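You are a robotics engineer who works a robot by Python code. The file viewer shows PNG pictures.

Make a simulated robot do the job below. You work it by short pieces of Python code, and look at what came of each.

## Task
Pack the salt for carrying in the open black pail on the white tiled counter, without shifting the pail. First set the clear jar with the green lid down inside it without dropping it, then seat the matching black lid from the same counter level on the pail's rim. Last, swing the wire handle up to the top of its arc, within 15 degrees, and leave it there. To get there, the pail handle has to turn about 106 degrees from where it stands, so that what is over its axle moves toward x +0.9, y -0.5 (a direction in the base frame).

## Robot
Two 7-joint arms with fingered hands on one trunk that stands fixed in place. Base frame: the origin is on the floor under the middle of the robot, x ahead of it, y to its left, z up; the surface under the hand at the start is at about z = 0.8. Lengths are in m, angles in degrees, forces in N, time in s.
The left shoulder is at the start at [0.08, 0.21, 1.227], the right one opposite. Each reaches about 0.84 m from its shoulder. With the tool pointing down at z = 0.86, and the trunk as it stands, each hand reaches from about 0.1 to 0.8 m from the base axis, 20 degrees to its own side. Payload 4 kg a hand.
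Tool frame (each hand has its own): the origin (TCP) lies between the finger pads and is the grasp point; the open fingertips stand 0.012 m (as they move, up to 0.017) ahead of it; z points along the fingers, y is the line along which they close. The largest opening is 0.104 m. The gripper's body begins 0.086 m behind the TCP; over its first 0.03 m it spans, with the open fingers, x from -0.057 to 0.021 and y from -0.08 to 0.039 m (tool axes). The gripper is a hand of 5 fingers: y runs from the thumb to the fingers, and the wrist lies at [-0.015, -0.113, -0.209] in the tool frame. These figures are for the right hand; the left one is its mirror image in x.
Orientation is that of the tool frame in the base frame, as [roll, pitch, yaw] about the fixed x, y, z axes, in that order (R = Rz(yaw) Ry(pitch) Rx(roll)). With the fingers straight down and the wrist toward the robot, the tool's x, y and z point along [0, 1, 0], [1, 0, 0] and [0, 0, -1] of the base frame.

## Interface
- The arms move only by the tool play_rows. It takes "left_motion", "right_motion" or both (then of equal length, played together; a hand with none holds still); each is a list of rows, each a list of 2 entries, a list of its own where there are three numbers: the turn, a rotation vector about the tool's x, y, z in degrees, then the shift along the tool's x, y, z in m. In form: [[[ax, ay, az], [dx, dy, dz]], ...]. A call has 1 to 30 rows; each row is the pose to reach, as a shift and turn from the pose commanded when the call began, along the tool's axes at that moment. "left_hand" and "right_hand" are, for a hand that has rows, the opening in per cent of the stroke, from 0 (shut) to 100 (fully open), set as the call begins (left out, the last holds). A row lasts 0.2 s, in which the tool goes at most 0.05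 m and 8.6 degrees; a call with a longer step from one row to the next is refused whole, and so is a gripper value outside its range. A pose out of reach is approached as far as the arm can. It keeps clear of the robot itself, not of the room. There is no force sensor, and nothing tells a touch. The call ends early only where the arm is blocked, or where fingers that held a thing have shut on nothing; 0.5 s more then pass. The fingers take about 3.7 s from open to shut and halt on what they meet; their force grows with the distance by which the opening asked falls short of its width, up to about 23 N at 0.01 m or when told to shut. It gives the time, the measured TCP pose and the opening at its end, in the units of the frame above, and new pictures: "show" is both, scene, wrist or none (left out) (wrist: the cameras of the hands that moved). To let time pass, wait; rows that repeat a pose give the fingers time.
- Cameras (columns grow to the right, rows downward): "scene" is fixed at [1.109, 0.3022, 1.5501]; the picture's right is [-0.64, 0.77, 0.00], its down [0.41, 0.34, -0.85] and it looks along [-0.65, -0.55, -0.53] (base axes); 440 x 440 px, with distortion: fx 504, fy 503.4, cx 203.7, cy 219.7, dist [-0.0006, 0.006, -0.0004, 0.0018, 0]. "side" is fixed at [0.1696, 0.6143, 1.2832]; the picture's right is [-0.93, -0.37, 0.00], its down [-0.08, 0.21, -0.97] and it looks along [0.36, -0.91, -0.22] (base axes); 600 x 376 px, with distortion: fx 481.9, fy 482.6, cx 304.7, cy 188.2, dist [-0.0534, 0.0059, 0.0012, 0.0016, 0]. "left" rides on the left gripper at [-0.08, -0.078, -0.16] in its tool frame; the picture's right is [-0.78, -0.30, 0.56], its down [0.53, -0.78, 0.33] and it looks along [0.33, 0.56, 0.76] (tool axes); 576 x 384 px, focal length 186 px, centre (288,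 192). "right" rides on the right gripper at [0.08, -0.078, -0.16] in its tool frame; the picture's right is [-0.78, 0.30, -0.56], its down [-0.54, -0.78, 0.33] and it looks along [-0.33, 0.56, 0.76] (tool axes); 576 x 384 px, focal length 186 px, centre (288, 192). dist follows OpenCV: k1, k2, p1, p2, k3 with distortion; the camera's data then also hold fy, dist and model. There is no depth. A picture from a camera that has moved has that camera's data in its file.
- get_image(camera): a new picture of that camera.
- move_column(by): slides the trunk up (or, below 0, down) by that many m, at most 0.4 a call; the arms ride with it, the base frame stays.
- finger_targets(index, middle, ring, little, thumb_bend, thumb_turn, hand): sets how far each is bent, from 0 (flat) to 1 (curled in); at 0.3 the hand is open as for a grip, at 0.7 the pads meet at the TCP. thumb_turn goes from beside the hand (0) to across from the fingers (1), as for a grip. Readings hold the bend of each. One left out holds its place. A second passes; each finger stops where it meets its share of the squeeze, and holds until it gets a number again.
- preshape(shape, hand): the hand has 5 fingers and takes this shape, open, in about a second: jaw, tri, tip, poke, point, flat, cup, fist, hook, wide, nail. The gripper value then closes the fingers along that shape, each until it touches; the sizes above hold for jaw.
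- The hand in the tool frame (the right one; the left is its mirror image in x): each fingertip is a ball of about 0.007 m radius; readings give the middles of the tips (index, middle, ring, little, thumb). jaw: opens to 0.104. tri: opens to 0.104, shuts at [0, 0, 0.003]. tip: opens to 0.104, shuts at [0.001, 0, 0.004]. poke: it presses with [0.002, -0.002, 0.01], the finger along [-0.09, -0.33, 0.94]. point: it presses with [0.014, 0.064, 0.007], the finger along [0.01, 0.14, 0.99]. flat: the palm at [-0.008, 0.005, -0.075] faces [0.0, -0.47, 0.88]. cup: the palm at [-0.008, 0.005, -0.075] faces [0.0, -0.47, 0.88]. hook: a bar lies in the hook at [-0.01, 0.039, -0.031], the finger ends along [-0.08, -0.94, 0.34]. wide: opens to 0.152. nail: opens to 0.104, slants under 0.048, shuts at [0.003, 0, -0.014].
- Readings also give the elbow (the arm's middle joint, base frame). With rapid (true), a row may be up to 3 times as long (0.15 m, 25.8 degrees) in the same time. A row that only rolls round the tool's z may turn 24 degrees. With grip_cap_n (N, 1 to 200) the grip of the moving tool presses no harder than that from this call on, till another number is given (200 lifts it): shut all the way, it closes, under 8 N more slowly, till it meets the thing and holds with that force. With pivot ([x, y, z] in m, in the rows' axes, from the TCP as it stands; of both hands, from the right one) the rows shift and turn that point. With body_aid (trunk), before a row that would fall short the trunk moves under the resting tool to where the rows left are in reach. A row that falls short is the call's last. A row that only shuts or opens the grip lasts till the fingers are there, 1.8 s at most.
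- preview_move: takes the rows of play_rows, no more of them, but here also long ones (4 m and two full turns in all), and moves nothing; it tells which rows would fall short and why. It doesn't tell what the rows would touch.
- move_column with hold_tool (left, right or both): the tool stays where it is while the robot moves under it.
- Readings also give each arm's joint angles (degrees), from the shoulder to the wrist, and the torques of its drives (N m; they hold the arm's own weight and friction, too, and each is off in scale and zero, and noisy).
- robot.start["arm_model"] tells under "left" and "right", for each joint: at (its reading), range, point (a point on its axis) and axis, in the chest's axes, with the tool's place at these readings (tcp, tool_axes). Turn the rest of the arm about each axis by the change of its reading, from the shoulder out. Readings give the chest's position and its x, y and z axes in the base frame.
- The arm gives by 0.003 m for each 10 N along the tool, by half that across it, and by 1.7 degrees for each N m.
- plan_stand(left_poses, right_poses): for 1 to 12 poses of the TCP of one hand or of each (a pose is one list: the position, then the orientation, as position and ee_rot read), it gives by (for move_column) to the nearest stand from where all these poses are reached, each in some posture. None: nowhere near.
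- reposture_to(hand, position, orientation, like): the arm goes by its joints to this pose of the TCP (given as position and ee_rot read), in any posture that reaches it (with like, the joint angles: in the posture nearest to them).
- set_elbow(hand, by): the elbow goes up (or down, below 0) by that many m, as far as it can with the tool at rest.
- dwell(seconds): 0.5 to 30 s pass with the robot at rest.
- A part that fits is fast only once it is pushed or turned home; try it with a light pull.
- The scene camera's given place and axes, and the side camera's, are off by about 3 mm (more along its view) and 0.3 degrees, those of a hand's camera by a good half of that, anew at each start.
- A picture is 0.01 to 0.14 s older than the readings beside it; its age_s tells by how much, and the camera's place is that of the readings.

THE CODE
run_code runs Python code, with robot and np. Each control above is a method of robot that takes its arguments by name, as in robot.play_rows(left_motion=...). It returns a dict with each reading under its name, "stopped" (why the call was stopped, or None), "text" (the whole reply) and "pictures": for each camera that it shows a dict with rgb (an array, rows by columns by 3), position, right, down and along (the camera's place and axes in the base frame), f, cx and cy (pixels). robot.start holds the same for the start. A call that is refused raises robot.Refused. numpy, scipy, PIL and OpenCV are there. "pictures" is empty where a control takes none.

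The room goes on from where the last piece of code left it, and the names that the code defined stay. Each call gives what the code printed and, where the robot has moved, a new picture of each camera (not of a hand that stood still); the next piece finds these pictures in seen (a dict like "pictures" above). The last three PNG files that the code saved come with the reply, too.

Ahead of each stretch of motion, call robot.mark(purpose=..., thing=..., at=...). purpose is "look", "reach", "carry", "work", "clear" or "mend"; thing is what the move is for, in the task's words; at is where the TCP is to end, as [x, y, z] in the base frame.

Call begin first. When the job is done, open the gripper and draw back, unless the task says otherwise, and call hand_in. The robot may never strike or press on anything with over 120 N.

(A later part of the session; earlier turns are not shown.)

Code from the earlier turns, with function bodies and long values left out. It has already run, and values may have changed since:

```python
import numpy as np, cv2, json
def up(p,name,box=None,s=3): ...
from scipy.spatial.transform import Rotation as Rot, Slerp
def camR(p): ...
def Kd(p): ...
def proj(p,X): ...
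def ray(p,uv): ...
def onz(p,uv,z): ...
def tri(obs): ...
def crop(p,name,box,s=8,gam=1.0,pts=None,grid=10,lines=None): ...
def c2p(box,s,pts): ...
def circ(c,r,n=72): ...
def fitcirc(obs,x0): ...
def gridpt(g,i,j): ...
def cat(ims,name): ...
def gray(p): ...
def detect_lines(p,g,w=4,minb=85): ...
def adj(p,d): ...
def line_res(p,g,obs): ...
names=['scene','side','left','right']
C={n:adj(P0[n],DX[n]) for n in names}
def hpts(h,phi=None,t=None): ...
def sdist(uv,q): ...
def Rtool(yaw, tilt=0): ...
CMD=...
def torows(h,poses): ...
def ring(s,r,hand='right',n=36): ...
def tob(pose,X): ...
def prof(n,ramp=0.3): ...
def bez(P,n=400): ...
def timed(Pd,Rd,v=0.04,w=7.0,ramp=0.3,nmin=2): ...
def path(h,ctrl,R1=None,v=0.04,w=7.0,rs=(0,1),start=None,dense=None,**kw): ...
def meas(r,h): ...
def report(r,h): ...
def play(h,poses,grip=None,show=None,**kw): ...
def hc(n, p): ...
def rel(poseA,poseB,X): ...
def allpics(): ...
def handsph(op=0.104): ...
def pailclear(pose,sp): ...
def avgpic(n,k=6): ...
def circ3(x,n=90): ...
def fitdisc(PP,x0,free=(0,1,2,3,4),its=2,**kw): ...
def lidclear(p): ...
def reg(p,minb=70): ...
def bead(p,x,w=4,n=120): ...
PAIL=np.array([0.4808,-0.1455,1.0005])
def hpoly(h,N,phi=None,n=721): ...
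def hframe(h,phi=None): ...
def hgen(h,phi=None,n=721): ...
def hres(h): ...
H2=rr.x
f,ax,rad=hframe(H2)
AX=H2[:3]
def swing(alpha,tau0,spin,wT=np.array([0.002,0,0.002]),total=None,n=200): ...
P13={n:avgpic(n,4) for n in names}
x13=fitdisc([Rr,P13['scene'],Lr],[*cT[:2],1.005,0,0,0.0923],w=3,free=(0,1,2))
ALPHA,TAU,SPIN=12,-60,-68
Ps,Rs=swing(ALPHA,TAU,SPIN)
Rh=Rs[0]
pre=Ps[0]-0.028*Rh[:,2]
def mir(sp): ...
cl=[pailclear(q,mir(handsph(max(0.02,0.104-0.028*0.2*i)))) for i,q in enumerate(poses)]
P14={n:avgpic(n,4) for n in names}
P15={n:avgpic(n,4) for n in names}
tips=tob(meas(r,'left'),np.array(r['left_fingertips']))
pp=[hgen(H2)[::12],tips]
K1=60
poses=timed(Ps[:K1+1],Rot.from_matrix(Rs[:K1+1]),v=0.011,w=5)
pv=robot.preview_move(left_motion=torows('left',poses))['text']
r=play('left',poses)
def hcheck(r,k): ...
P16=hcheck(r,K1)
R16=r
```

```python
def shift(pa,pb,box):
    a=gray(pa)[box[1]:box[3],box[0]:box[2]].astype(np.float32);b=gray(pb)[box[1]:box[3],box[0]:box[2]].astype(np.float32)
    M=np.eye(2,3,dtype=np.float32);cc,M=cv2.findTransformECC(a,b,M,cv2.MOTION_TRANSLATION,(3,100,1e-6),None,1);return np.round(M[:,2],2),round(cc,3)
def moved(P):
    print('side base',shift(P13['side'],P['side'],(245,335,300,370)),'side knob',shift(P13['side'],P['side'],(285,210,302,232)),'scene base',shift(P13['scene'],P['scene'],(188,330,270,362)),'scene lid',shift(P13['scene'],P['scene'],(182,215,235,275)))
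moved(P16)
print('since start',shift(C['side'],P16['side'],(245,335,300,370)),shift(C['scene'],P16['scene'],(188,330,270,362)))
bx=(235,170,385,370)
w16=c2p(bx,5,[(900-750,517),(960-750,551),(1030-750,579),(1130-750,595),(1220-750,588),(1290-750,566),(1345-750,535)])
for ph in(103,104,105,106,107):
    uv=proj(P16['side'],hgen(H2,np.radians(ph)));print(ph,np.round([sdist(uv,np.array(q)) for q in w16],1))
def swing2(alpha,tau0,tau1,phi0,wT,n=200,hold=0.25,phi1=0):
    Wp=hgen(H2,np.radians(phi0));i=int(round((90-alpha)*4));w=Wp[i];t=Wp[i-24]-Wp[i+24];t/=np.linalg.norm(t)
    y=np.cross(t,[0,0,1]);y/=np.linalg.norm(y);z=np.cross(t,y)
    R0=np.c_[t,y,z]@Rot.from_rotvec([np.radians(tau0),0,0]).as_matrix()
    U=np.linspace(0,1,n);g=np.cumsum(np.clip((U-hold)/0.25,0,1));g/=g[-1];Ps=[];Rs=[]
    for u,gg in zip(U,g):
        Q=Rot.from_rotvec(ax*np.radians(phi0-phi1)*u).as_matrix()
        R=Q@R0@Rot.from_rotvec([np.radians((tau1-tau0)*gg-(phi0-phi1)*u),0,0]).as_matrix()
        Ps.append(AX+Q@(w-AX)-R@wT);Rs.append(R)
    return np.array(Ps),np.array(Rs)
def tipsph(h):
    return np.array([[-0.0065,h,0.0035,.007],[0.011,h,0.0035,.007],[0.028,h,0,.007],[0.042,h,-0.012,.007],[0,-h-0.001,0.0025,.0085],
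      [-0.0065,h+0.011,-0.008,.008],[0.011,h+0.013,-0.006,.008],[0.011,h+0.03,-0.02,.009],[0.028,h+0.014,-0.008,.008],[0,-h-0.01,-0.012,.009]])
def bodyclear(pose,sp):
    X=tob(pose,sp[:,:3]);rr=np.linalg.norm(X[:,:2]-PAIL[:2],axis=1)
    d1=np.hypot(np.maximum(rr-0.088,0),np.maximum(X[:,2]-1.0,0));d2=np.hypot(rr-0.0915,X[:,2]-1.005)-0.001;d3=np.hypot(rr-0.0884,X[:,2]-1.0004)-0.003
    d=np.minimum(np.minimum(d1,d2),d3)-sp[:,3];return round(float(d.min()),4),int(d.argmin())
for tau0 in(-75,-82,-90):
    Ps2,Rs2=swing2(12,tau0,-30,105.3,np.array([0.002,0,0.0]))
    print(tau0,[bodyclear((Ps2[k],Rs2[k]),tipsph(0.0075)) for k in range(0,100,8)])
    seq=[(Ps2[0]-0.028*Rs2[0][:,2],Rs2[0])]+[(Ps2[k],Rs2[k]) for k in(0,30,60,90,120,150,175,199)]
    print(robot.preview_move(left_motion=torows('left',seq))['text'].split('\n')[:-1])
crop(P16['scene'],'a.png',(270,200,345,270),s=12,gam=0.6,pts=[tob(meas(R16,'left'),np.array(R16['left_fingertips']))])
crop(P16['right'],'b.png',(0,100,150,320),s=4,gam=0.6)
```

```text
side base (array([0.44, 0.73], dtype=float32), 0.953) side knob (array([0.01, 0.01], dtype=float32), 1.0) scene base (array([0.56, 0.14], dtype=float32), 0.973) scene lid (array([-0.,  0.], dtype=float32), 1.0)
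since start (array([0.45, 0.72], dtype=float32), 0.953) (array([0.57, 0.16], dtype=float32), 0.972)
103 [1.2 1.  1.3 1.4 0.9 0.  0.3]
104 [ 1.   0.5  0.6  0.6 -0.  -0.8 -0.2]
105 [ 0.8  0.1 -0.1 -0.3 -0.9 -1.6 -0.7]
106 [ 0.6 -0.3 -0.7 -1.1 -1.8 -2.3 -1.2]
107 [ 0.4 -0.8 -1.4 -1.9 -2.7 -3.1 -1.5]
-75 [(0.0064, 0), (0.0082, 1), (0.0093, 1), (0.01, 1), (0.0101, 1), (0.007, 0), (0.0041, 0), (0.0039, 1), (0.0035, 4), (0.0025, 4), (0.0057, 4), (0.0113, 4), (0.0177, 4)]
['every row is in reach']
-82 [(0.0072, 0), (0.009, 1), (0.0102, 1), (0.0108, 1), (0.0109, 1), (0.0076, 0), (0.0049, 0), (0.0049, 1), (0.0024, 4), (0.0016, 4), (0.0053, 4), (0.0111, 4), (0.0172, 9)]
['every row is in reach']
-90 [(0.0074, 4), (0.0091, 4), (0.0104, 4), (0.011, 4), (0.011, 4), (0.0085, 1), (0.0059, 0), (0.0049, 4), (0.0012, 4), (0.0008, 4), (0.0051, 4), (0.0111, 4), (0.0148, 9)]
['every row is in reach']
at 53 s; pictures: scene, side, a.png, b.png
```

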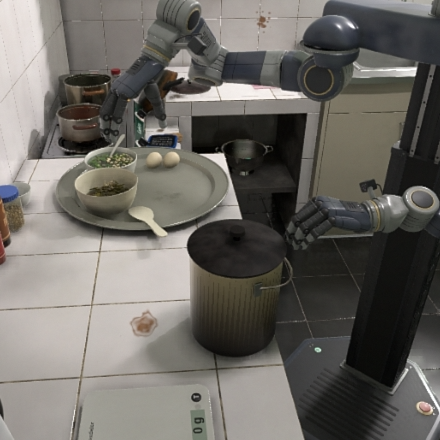

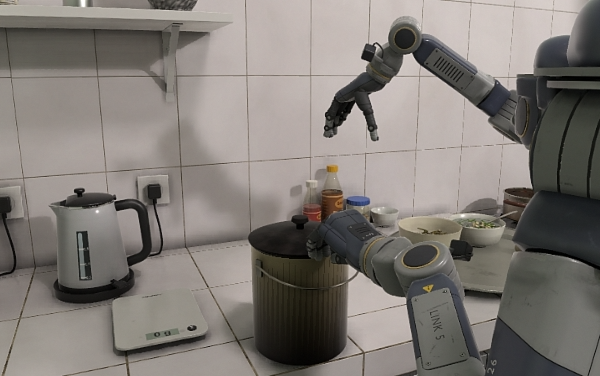

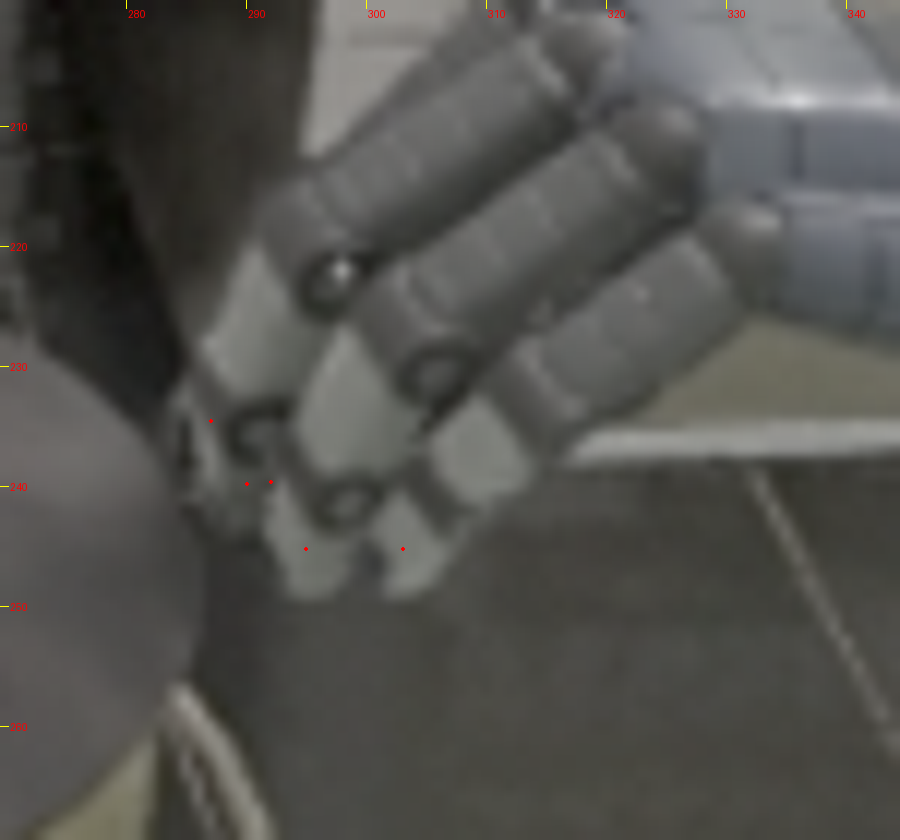

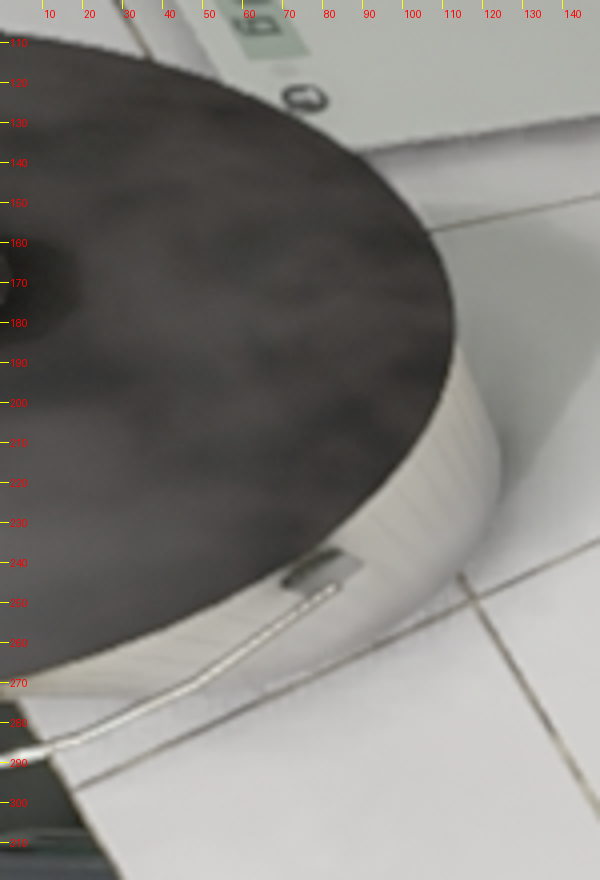

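```python
PHI0=104.5
Ps2,Rs2=swing2(12,-80,-28,PHI0,np.array([0.002,0,-0.0012]),hold=0.0)
print([bodyclear((Ps2[k],Rs2[k]),tipsph(0.0075)) for k in range(0,100,6)])
Rh=Rs2[0];p0,R0=CMD['left'];zt=Rh[:,2]
poses=path('left',[p0-0.025*zt+[0,0,-0.01],Ps2[0]-0.042*zt+[0,0,-0.003],Ps2[0]-0.025*zt,Ps2[0]],Rh,v=0.014,w=6.5,rs=(0,0.75))
wire=hgen(H2,np.radians(PHI0))
def wireclear(pose,sp):
    X=tob(pose,sp[:,:3]);d=np.linalg.norm(X[:,None]-wire[None],axis=2).min(1)-sp[:,3]-0.002;return round(float(d.min()),4)
for q in poses:print(np.round(q[0],3),bodyclear(q,tipsph(0.0155)),wireclear(q,tipsph(0.0155)))
pv=robot.preview_move(left_motion=torows('left',poses+[(Ps2[k],Rs2[k]) for k in(30,60,90,120,150,175,199)]))['text'];print(pv)
assert pv.startswith('every row') and min(wireclear(q,tipsph(0.0155)) for q in poses)>0.003
robot.mark(purpose='mend',thing='wire handle',at=Ps2[0].tolist())
r=play('left',poses,grip=16,grip_cap_n=14)
P17={n:avgpic(n,3) for n in names};R17=r
tips=tob(meas(r,'left'),np.array(r['left_fingertips']));print(tips,np.linalg.norm(tips[:,:2]-PAIL[:2],axis=1))
pp=[wire[::12],tips];moved(P17)
crop(P17['left'],'a.png',(220,140,380,290),s=6,pts=pp,gam=0.5)
cat([crop(P17['scene'],None,(250,230,330,310),s=9,gam=0.6,pts=pp),crop(P17['side'],None,(290,245,370,325),s=9,gam=0.6,pts=pp)],'b.png')
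```

```text
[(0.0062, 0), (0.0074, 1), (0.0084, 1), (0.009, 1), (0.0092, 1), (0.0092, 1), (0.0073, 0), (0.0048, 0), (0.0025, 0), (0.002, 1), (0.0041, 1), (0.0024, 4), (0.0025, 4), (0.0048, 4), (0.0086, 4), (0.0131, 4), (0.0179, 4)]
[ 0.394 -0.076  1.007] (0.0057, 1) 0.0336
[ 0.387 -0.071  1.002] (0.0101, 1) 0.0308
[ 0.381 -0.066  0.993] (0.0171, 1) 0.0266
[ 0.378 -0.063  0.983] (0.0243, 1) 0.0229
[ 0.376 -0.062  0.972] (0.0304, 1) 0.0198
[ 0.379 -0.064  0.96 ] (0.0293, 1) 0.0154
[ 0.387 -0.071  0.953] (0.0185, 1) 0.0087
[ 0.395 -0.078  0.951] (0.0085, 1) 0.006
[ 0.398 -0.08   0.951] (0.0048, 1) 0.0053
every row is in reach
left fingertips at the last pose, as now bent (base frame): [[0.493, -0.136, 1.085], [0.501, -0.121, 1.083], [0.505, -0.104, 1.081], [0.509, -0.088, 1.09], [0.486, -0.127, 1.081]]
t 57.3 stopped None pos [ 0.3982 -0.0795  0.9499] err mm [ 0.1  0.4 -0.8] rot err [ 0.19 -0.23  0.06]
   opening 0.0146
   bend [0.64, 0.63, 0.64, 0.64, 0.65, 1.0]
   fingertips [[-0.0062, 0.0151, 0.0036], [0.0102, 0.0143, 0.0041], [0.0277, 0.0163, 0.0003], [0.0434, 0.0183, -0.0115], [0.0002, -0.0158, 0.0024]]
   joint angles [56.0, 30.1, -134.3, 87.5, -123.5, -58.5, 141.7]
   joint torques [0.12, 1.24, 2.17, 5.56, -0.71, -0.76, 0.12]
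   elbow [0.1561, 0.3514, 0.9733]
   chest [0.0025, 0.0005, 1.2267]
[[ 0.39855379 -0.0888258   0.96376775]
 [ 0.40929245 -0.07639474  0.96378002]
 [ 0.41773121 -0.06088238  0.96736385]
 [ 0.41890877 -0.04179514  0.97226494]
 [ 0.39854214 -0.07840262  0.9339589 ]] [0.09988195 0.09944278 0.10553584 0.12076929 0.10615278]
side base (array([0.13, 0.19], dtype=float32), 0.977) side knob (array([0.01, 0.01], dtype=float32), 1.0) scene base (array([0.13, 0.02], dtype=float32), 0.996) scene lid (array([0., 0.], dtype=float32), 1.0)
at 58 s; pictures: scene, left, side, a.png, b.png
```

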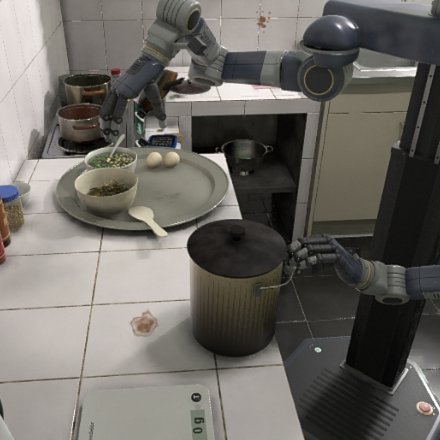

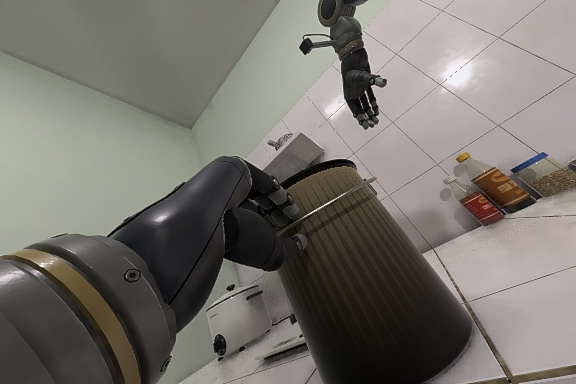

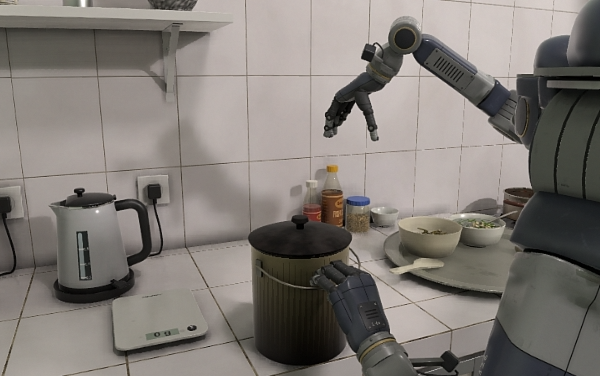

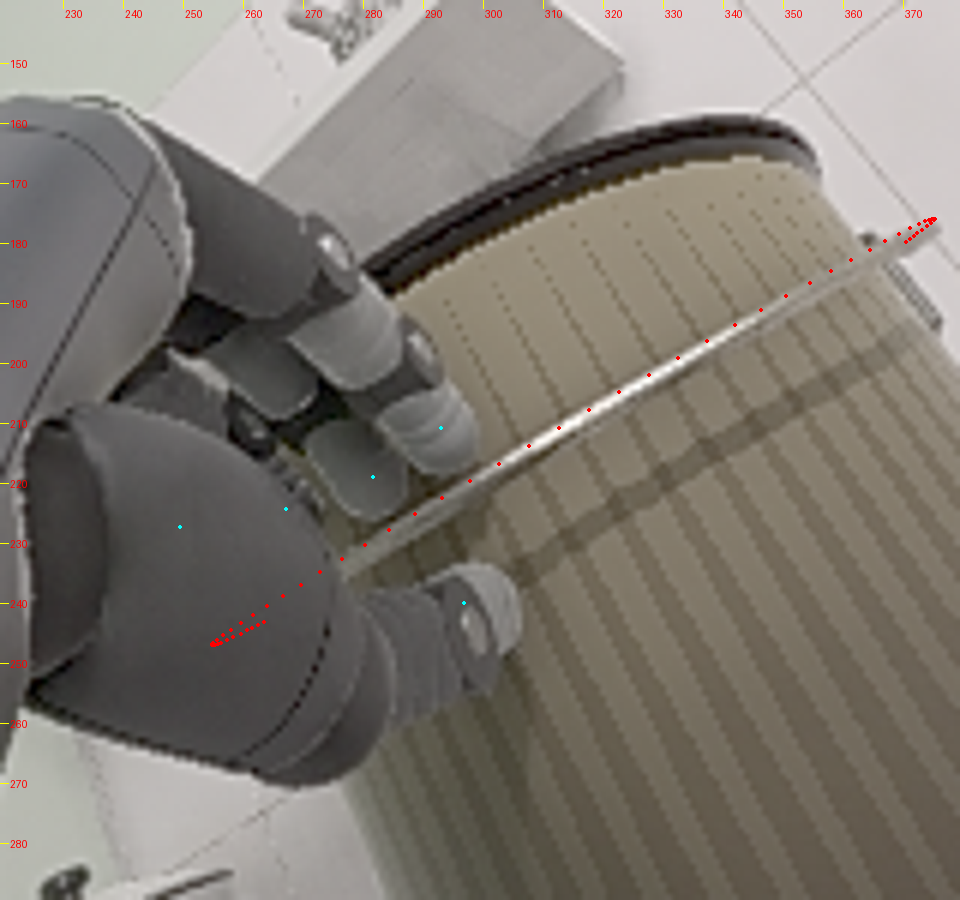

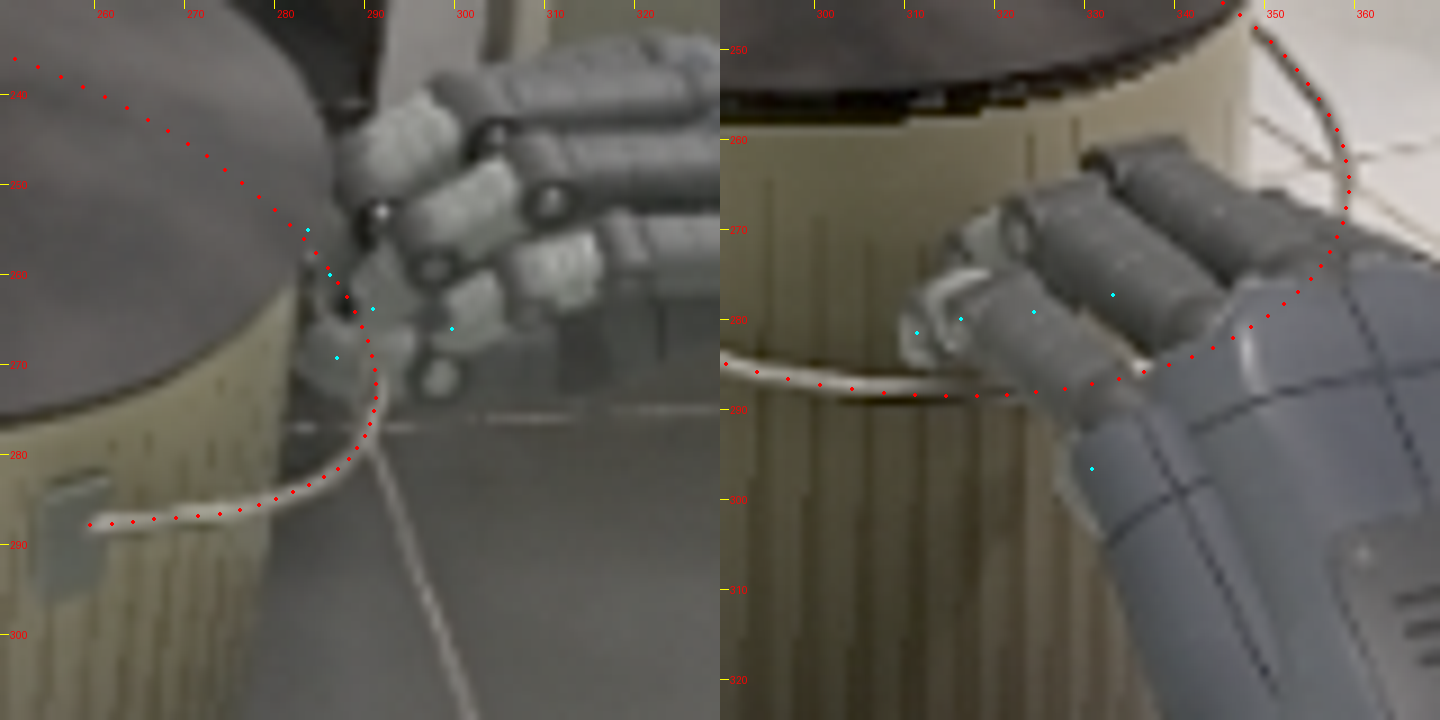

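```python
r=play('left',[CMD['left']],grip=0,show='wrist')
crop(hc('left',r['pictures']['left']),'c.png',(220,140,380,290),s=6,gam=0.5)
robot.mark(purpose='work',thing='wire handle',at=Ps2[-1].tolist())
K1=28
poses=timed(Ps2[:K1+1],Rot.from_matrix(Rs2[:K1+1]),v=0.008,w=5)
r=play('left',poses)
def hcheck(r,k):
    P={n:avgpic(n,2) for n in names}
    tips=tob(meas(r,'left'),np.array(r['left_fingertips']))
    pp=[hgen(H2,np.radians(PHI0)*(1-k/199))[::20],tips,circ3(x13,40),circ([0.4813,-0.1467,0.804],0.0884,40)]
    crop(P['left'],'a.png',(200,130,420,330),s=5,pts=pp[:2],gam=0.5)
    cat([crop(P['scene'],None,(175,170,325,365),s=5,gam=0.6,pts=pp),crop(P['side'],None,(235,170,385,370),s=5,gam=0.6,pts=pp)],'b.png')
    return P
P18=hcheck(r,K1);R18=r;moved(P18)
```

```text
t 61.5 stopped None pos [ 0.3992 -0.0822  0.9505] err mm [ 1.1 -2.3 -0.2] rot err [-0.2   0.02  0.32]
   opening 0.0002
   bend [0.7, 0.7, 0.7, 0.71, 0.7, 1.0]
   fingertips [[-0.0067, 0.0059, 0.0033], [0.01, 0.0061, 0.0039], [0.0274, 0.0068, -0.0004], [0.0425, 0.0024, -0.012], [0.0001, -0.0069, 0.0031]]
   joint angles [55.7, 30.0, -133.8, 87.2, -123.9, -58.8, 141.7]
   joint torques [-0.02, 1.22, 1.69, 5.36, -0.67, -0.88, 0.23]
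   elbow [0.1589, 0.3541, 0.9762]
   chest [0.0029, 0.0002, 1.2267]
t 62.9 stopped None pos [ 0.3966 -0.0793  0.9765] err mm [ 1.6 -1.  -1.6] rot err [-0.2   0.23  0.4 ]
   opening 0.0002
   bend [0.7, 0.7, 0.7, 0.71, 0.7, 1.0]
   fingertips [[-0.0069, 0.0046, 0.0048], [0.01, 0.0061, 0.0039], [0.0282, 0.0062, 0.0], [0.0425, 0.0024, -0.012], [0.0001, -0.0058, 0.0022]]
   joint angles [60.0, 31.2, -135.6, 95.4, -119.2, -53.2, 138.2]
   joint torques [0.35, 1.82, 1.04, 6.67, -0.82, -0.86, 0.15]
   elbow [0.1505, 0.3592, 0.9804]
   chest [0.0029, -0.001, 1.227]
side base (array([0.17, 0.2 ], dtype=float32), 0.97) side knob (array([0.11, 0.02], dtype=float32), 0.999) scene base (array([0.22, 0.06], dtype=float32), 0.992) scene lid (array([ 0.08, -0.01], dtype=float32), 1.0)
at 63 s; pictures: scene, left, side, c.png, a.png, b.png
```

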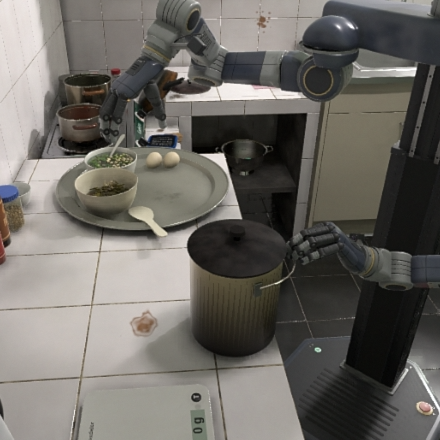

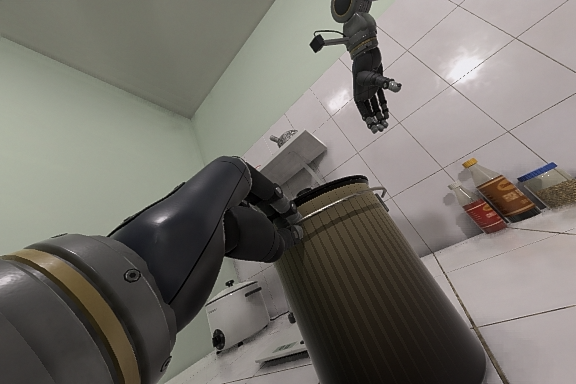

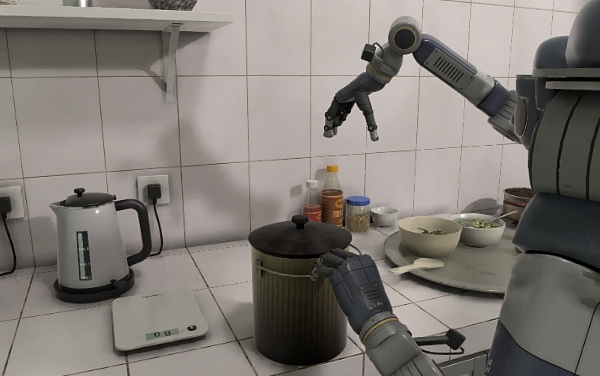

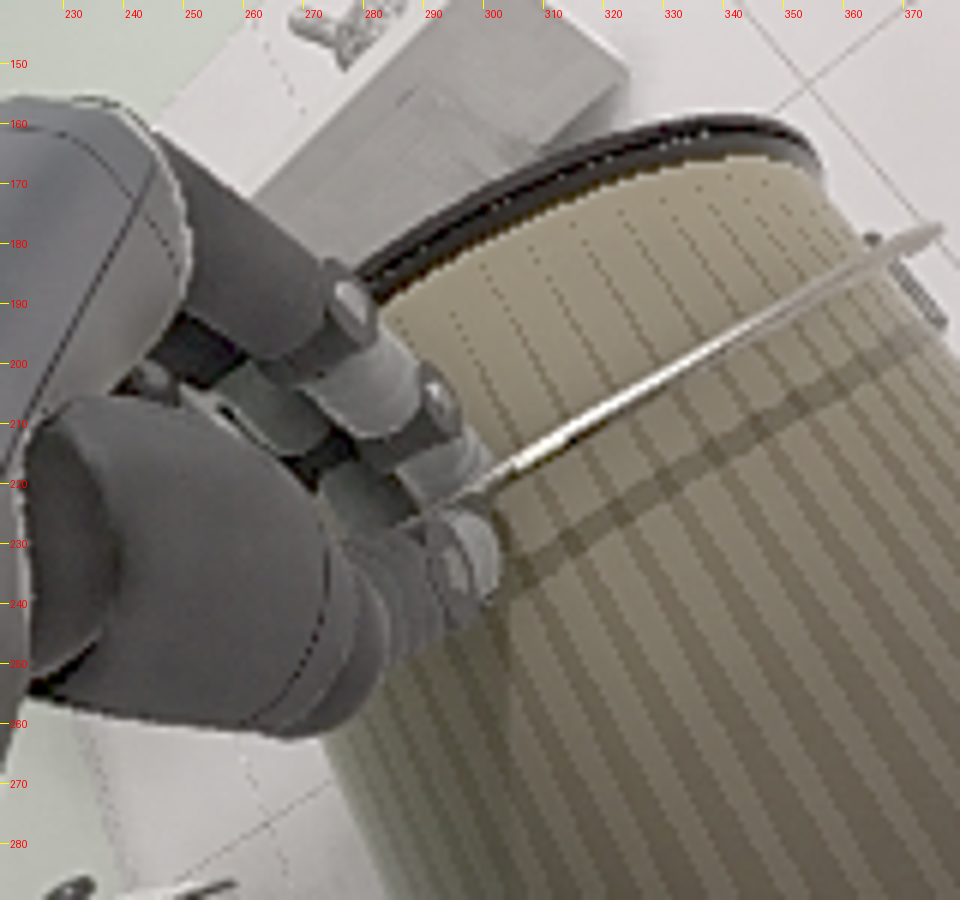

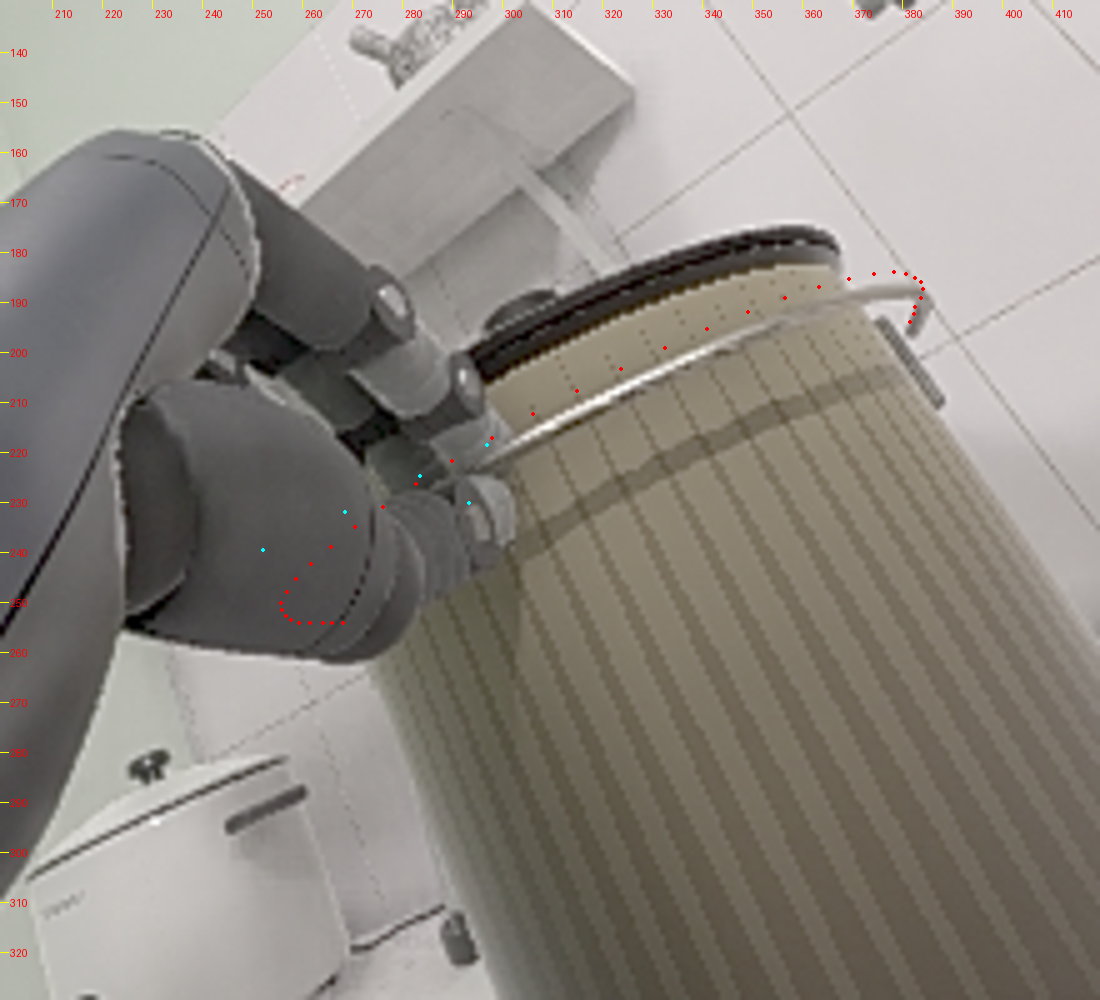

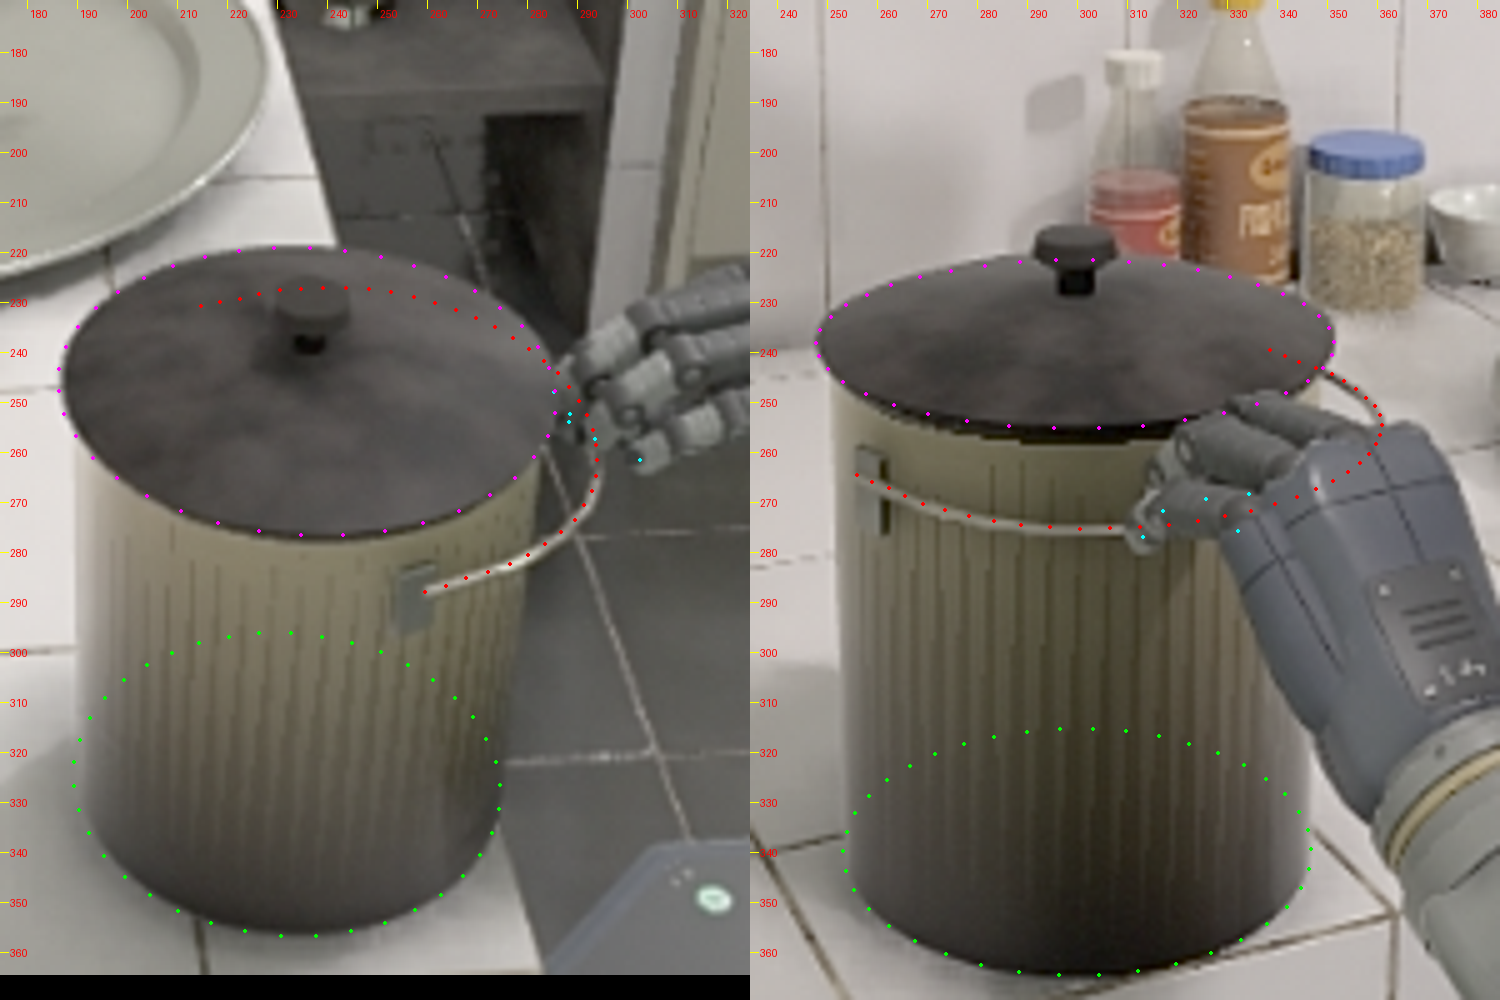

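```python
ks=np.arange(200);phi=PHI0*(1-ks/199)
bump=0.002*np.interp(phi,[45,60,84,89.8],[0,1,1,0])
Ps3=Ps2-Rs2[:,:,2]*bump[:,None]
print([bodyclear((Ps3[k],Rs2[k]),tipsph(0.0105)) for k in range(K1,100,4)])
K2=100
poses=timed(Ps3[K1:K2+1],Rot.from_matrix(Rs2[K1:K2+1]),v=0.011,w=5)
pv=robot.preview_move(left_motion=torows('left',poses))['text'];assert pv.startswith('every row'),pv
robot.mark(purpose='work',thing='wire handle',at=Ps2[-1].tolist())
r=play('left',[CMD['left']],grip=6)
r=play('left',poses)
P19=hcheck(r,K2);R19=r;moved(P19)
```

```text
[(0.0086, 1), (0.008, 1), (0.0068, 1), (0.006, 0), (0.0044, 0), (0.0038, 1), (0.0041, 1), (0.0054, 1), (0.0074, 1), (0.0061, 4), (0.0048, 4), (0.0043, 4), (0.0048, 4), (0.0062, 4), (0.0082, 4), (0.0105, 4), (0.0132, 4), (0.016, 4)]
t 66.4 stopped None pos [ 0.3938 -0.0792  0.9766] err mm [-1.2 -0.9 -1.5] rot err [-0.3   0.19  0.21]
   opening 0.0043
   bend [0.69, 0.69, 0.67, 0.71, 0.68, 1.0]
   fingertips [[-0.0063, 0.0079, 0.0039], [0.0109, 0.0092, 0.0045], [0.0279, 0.0109, 0.0011], [0.0431, 0.0061, -0.0121], [-0.0001, -0.01, 0.0034]]
   joint angles [60.1, 31.2, -135.9, 95.5, -119.2, -53.4, 138.3]
   joint torques [0.26, 1.64, 2.14, 6.04, -0.73, -0.73, 0.08]
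   elbow [0.1521, 0.3625, 0.976]
   chest [0.0025, -0.0009, 1.2273]
t 68.6 stopped None pos [ 0.413  -0.0889  1.0435] err mm [-1.7 -0.6 -1.1] rot err [-0.3  -0.18  0.33]
   opening 0.0055
   bend [0.69, 0.69, 0.67, 0.71, 0.67, 1.0]
   fingertips [[-0.0063, 0.0079, 0.0039], [0.0109, 0.0092, 0.0045], [0.0279, 0.0109, 0.0011], [0.0431, 0.0061, -0.0121], [-0.0008, -0.0107, 0.0017]]
   joint angles [64.2, 22.4, -121.5, 119.0, -53.5, -29.4, 75.2]
   joint torques [0.58, -0.71, 1.33, 5.93, -0.78, 0.61, 0.1]
   elbow [0.1203, 0.3267, 0.9537]
   chest [0.0026, -0.0011, 1.2275]
side base (array([0.65, 1.01], dtype=float32), 0.943) side knob (array([-0.21, -0.03], dtype=float32), 0.968) scene base (array([1.65, 0.3 ], dtype=float32), 0.933) scene lid (array([ 0.18, -0.15], dtype=float32), 0.994)
at 69 s; pictures: scene, left, side, a.png, b.png
```

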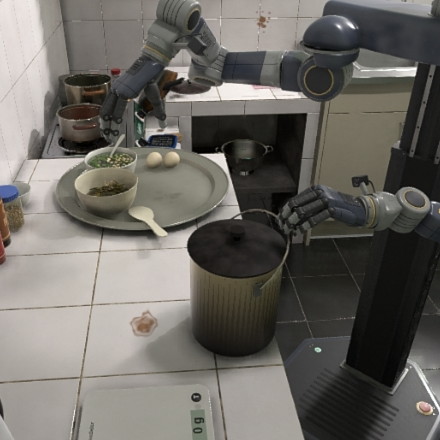

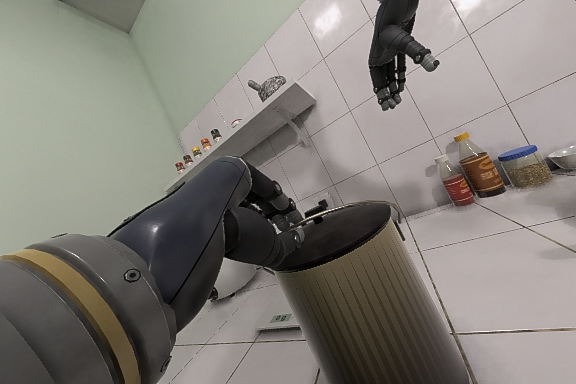

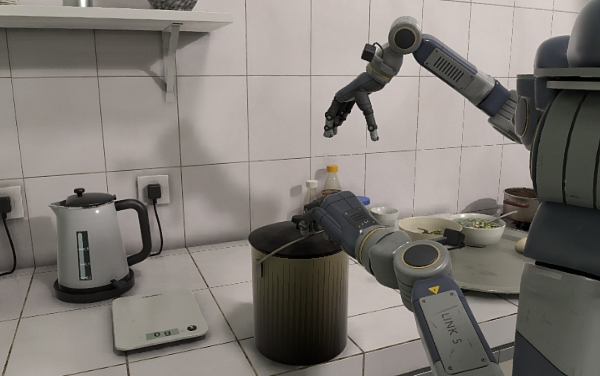

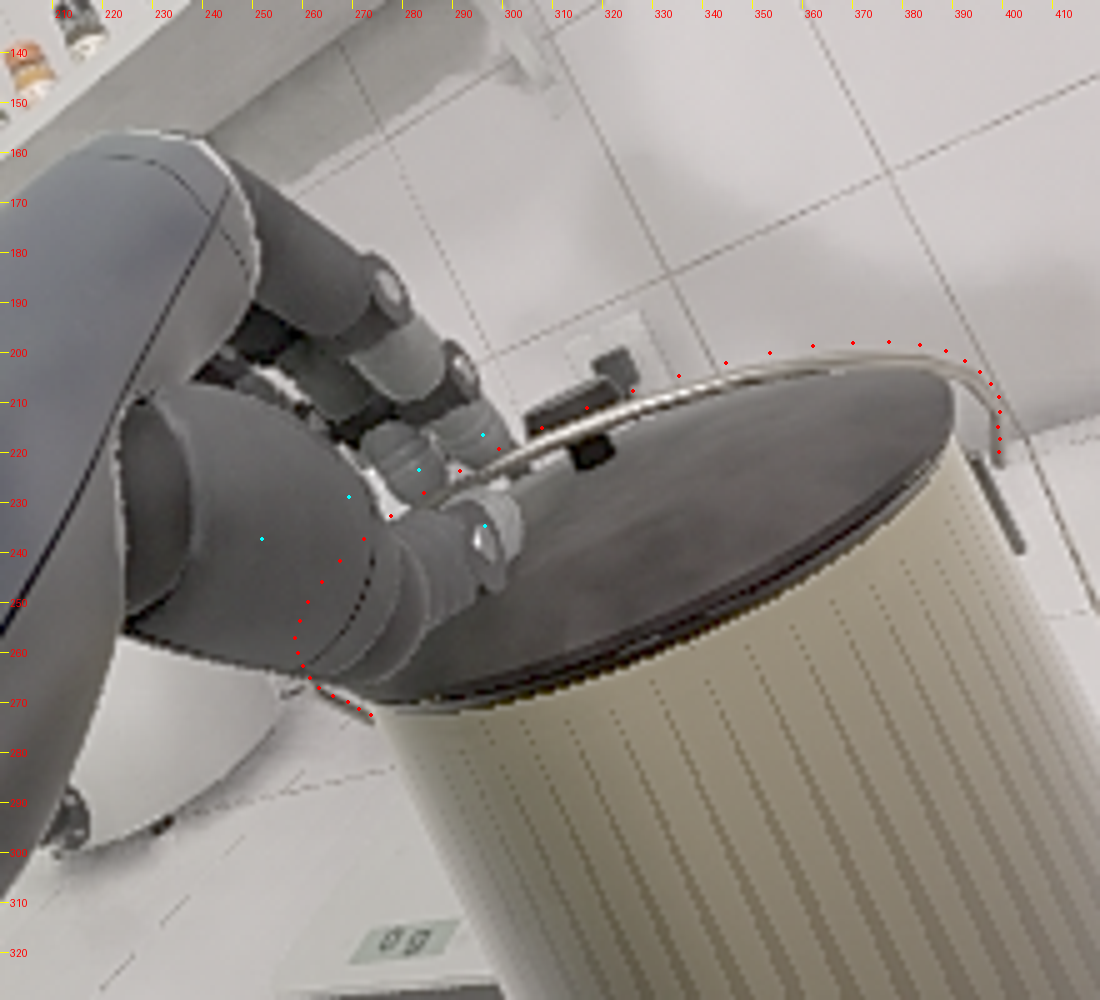

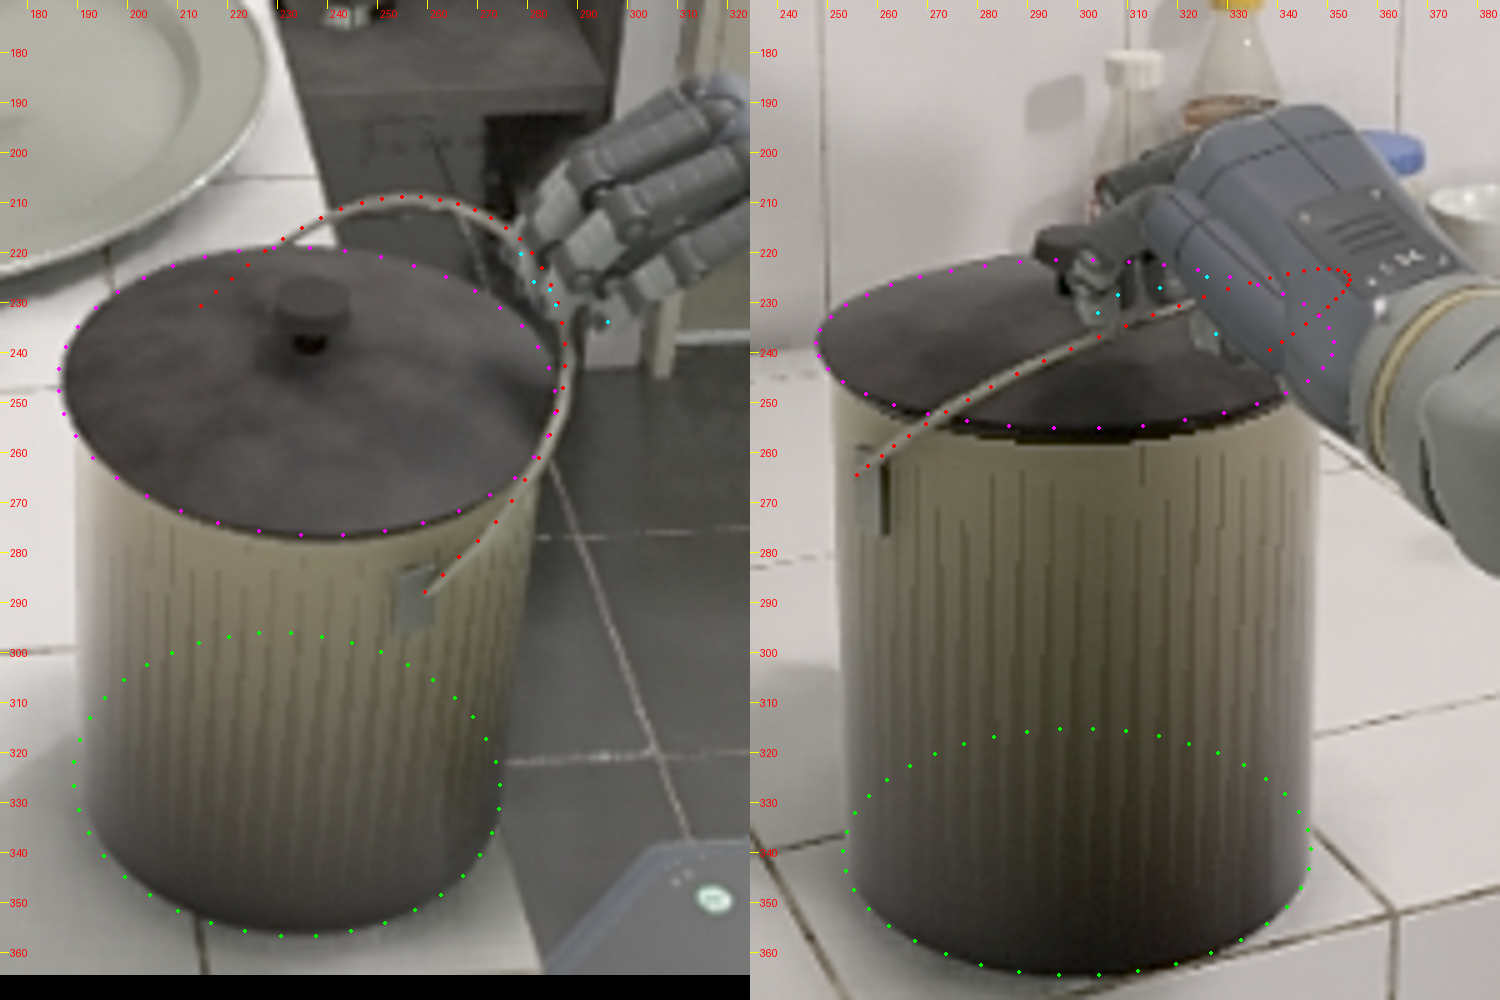

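```python
Pe=list(Ps3[K2:]);Re=list(Rs2[K2:])
for a in(0.5,1.0,1.5):
    Q=Rot.from_rotvec(ax*np.radians(a)).as_matrix();Pe.append(AX+Q@(Ps3[-1]-AX));Re.append(Q@Rs2[-1])
poses=timed(np.array(Pe),Rot.from_matrix(np.array(Re)),v=0.013,w=5.5)
pv=robot.preview_move(left_motion=torows('left',poses))['text'];assert pv.startswith('every row'),pv
robot.mark(purpose='work',thing='wire handle',at=Pe[-1].tolist())
r=play('left',poses)
P20=hcheck(r,199);R20=r;moved(P20)
```

```text
t 73.6 stopped None pos [ 0.4934 -0.1291  1.0851] err mm [ 0.2 -0.  -0.1] rot err [-0.2   0.22  0.19]
   opening 0.0049
   bend [0.69, 0.69, 0.67, 0.71, 0.68, 1.0]
   fingertips [[-0.0054, 0.0091, 0.0039], [0.0109, 0.0092, 0.0045], [0.0279, 0.0109, 0.0011], [0.0431, 0.0061, -0.0121], [-0.0015, -0.0104, 0.0028]]
   joint angles [3.9, 53.1, -59.4, 105.7, 11.7, -74.3, 53.2]
   joint torques [0.4, 9.72, 3.88, 3.13, -0.99, 1.21, 0.14]
   elbow [0.3131, 0.2437, 1.0389]
   chest [0.0031, -0.002, 1.2272]
side base (array([-16.33,  -7.12], dtype=float32), 0.623) side knob (array([0.16, 0.04], dtype=float32), 0.999) scene base (array([2.61, 0.56], dtype=float32), 0.923) scene lid (array([ 0.18, -0.03], dtype=float32), 0.986)
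at 74 s; pictures: scene, left, side, a.png, b.png
```

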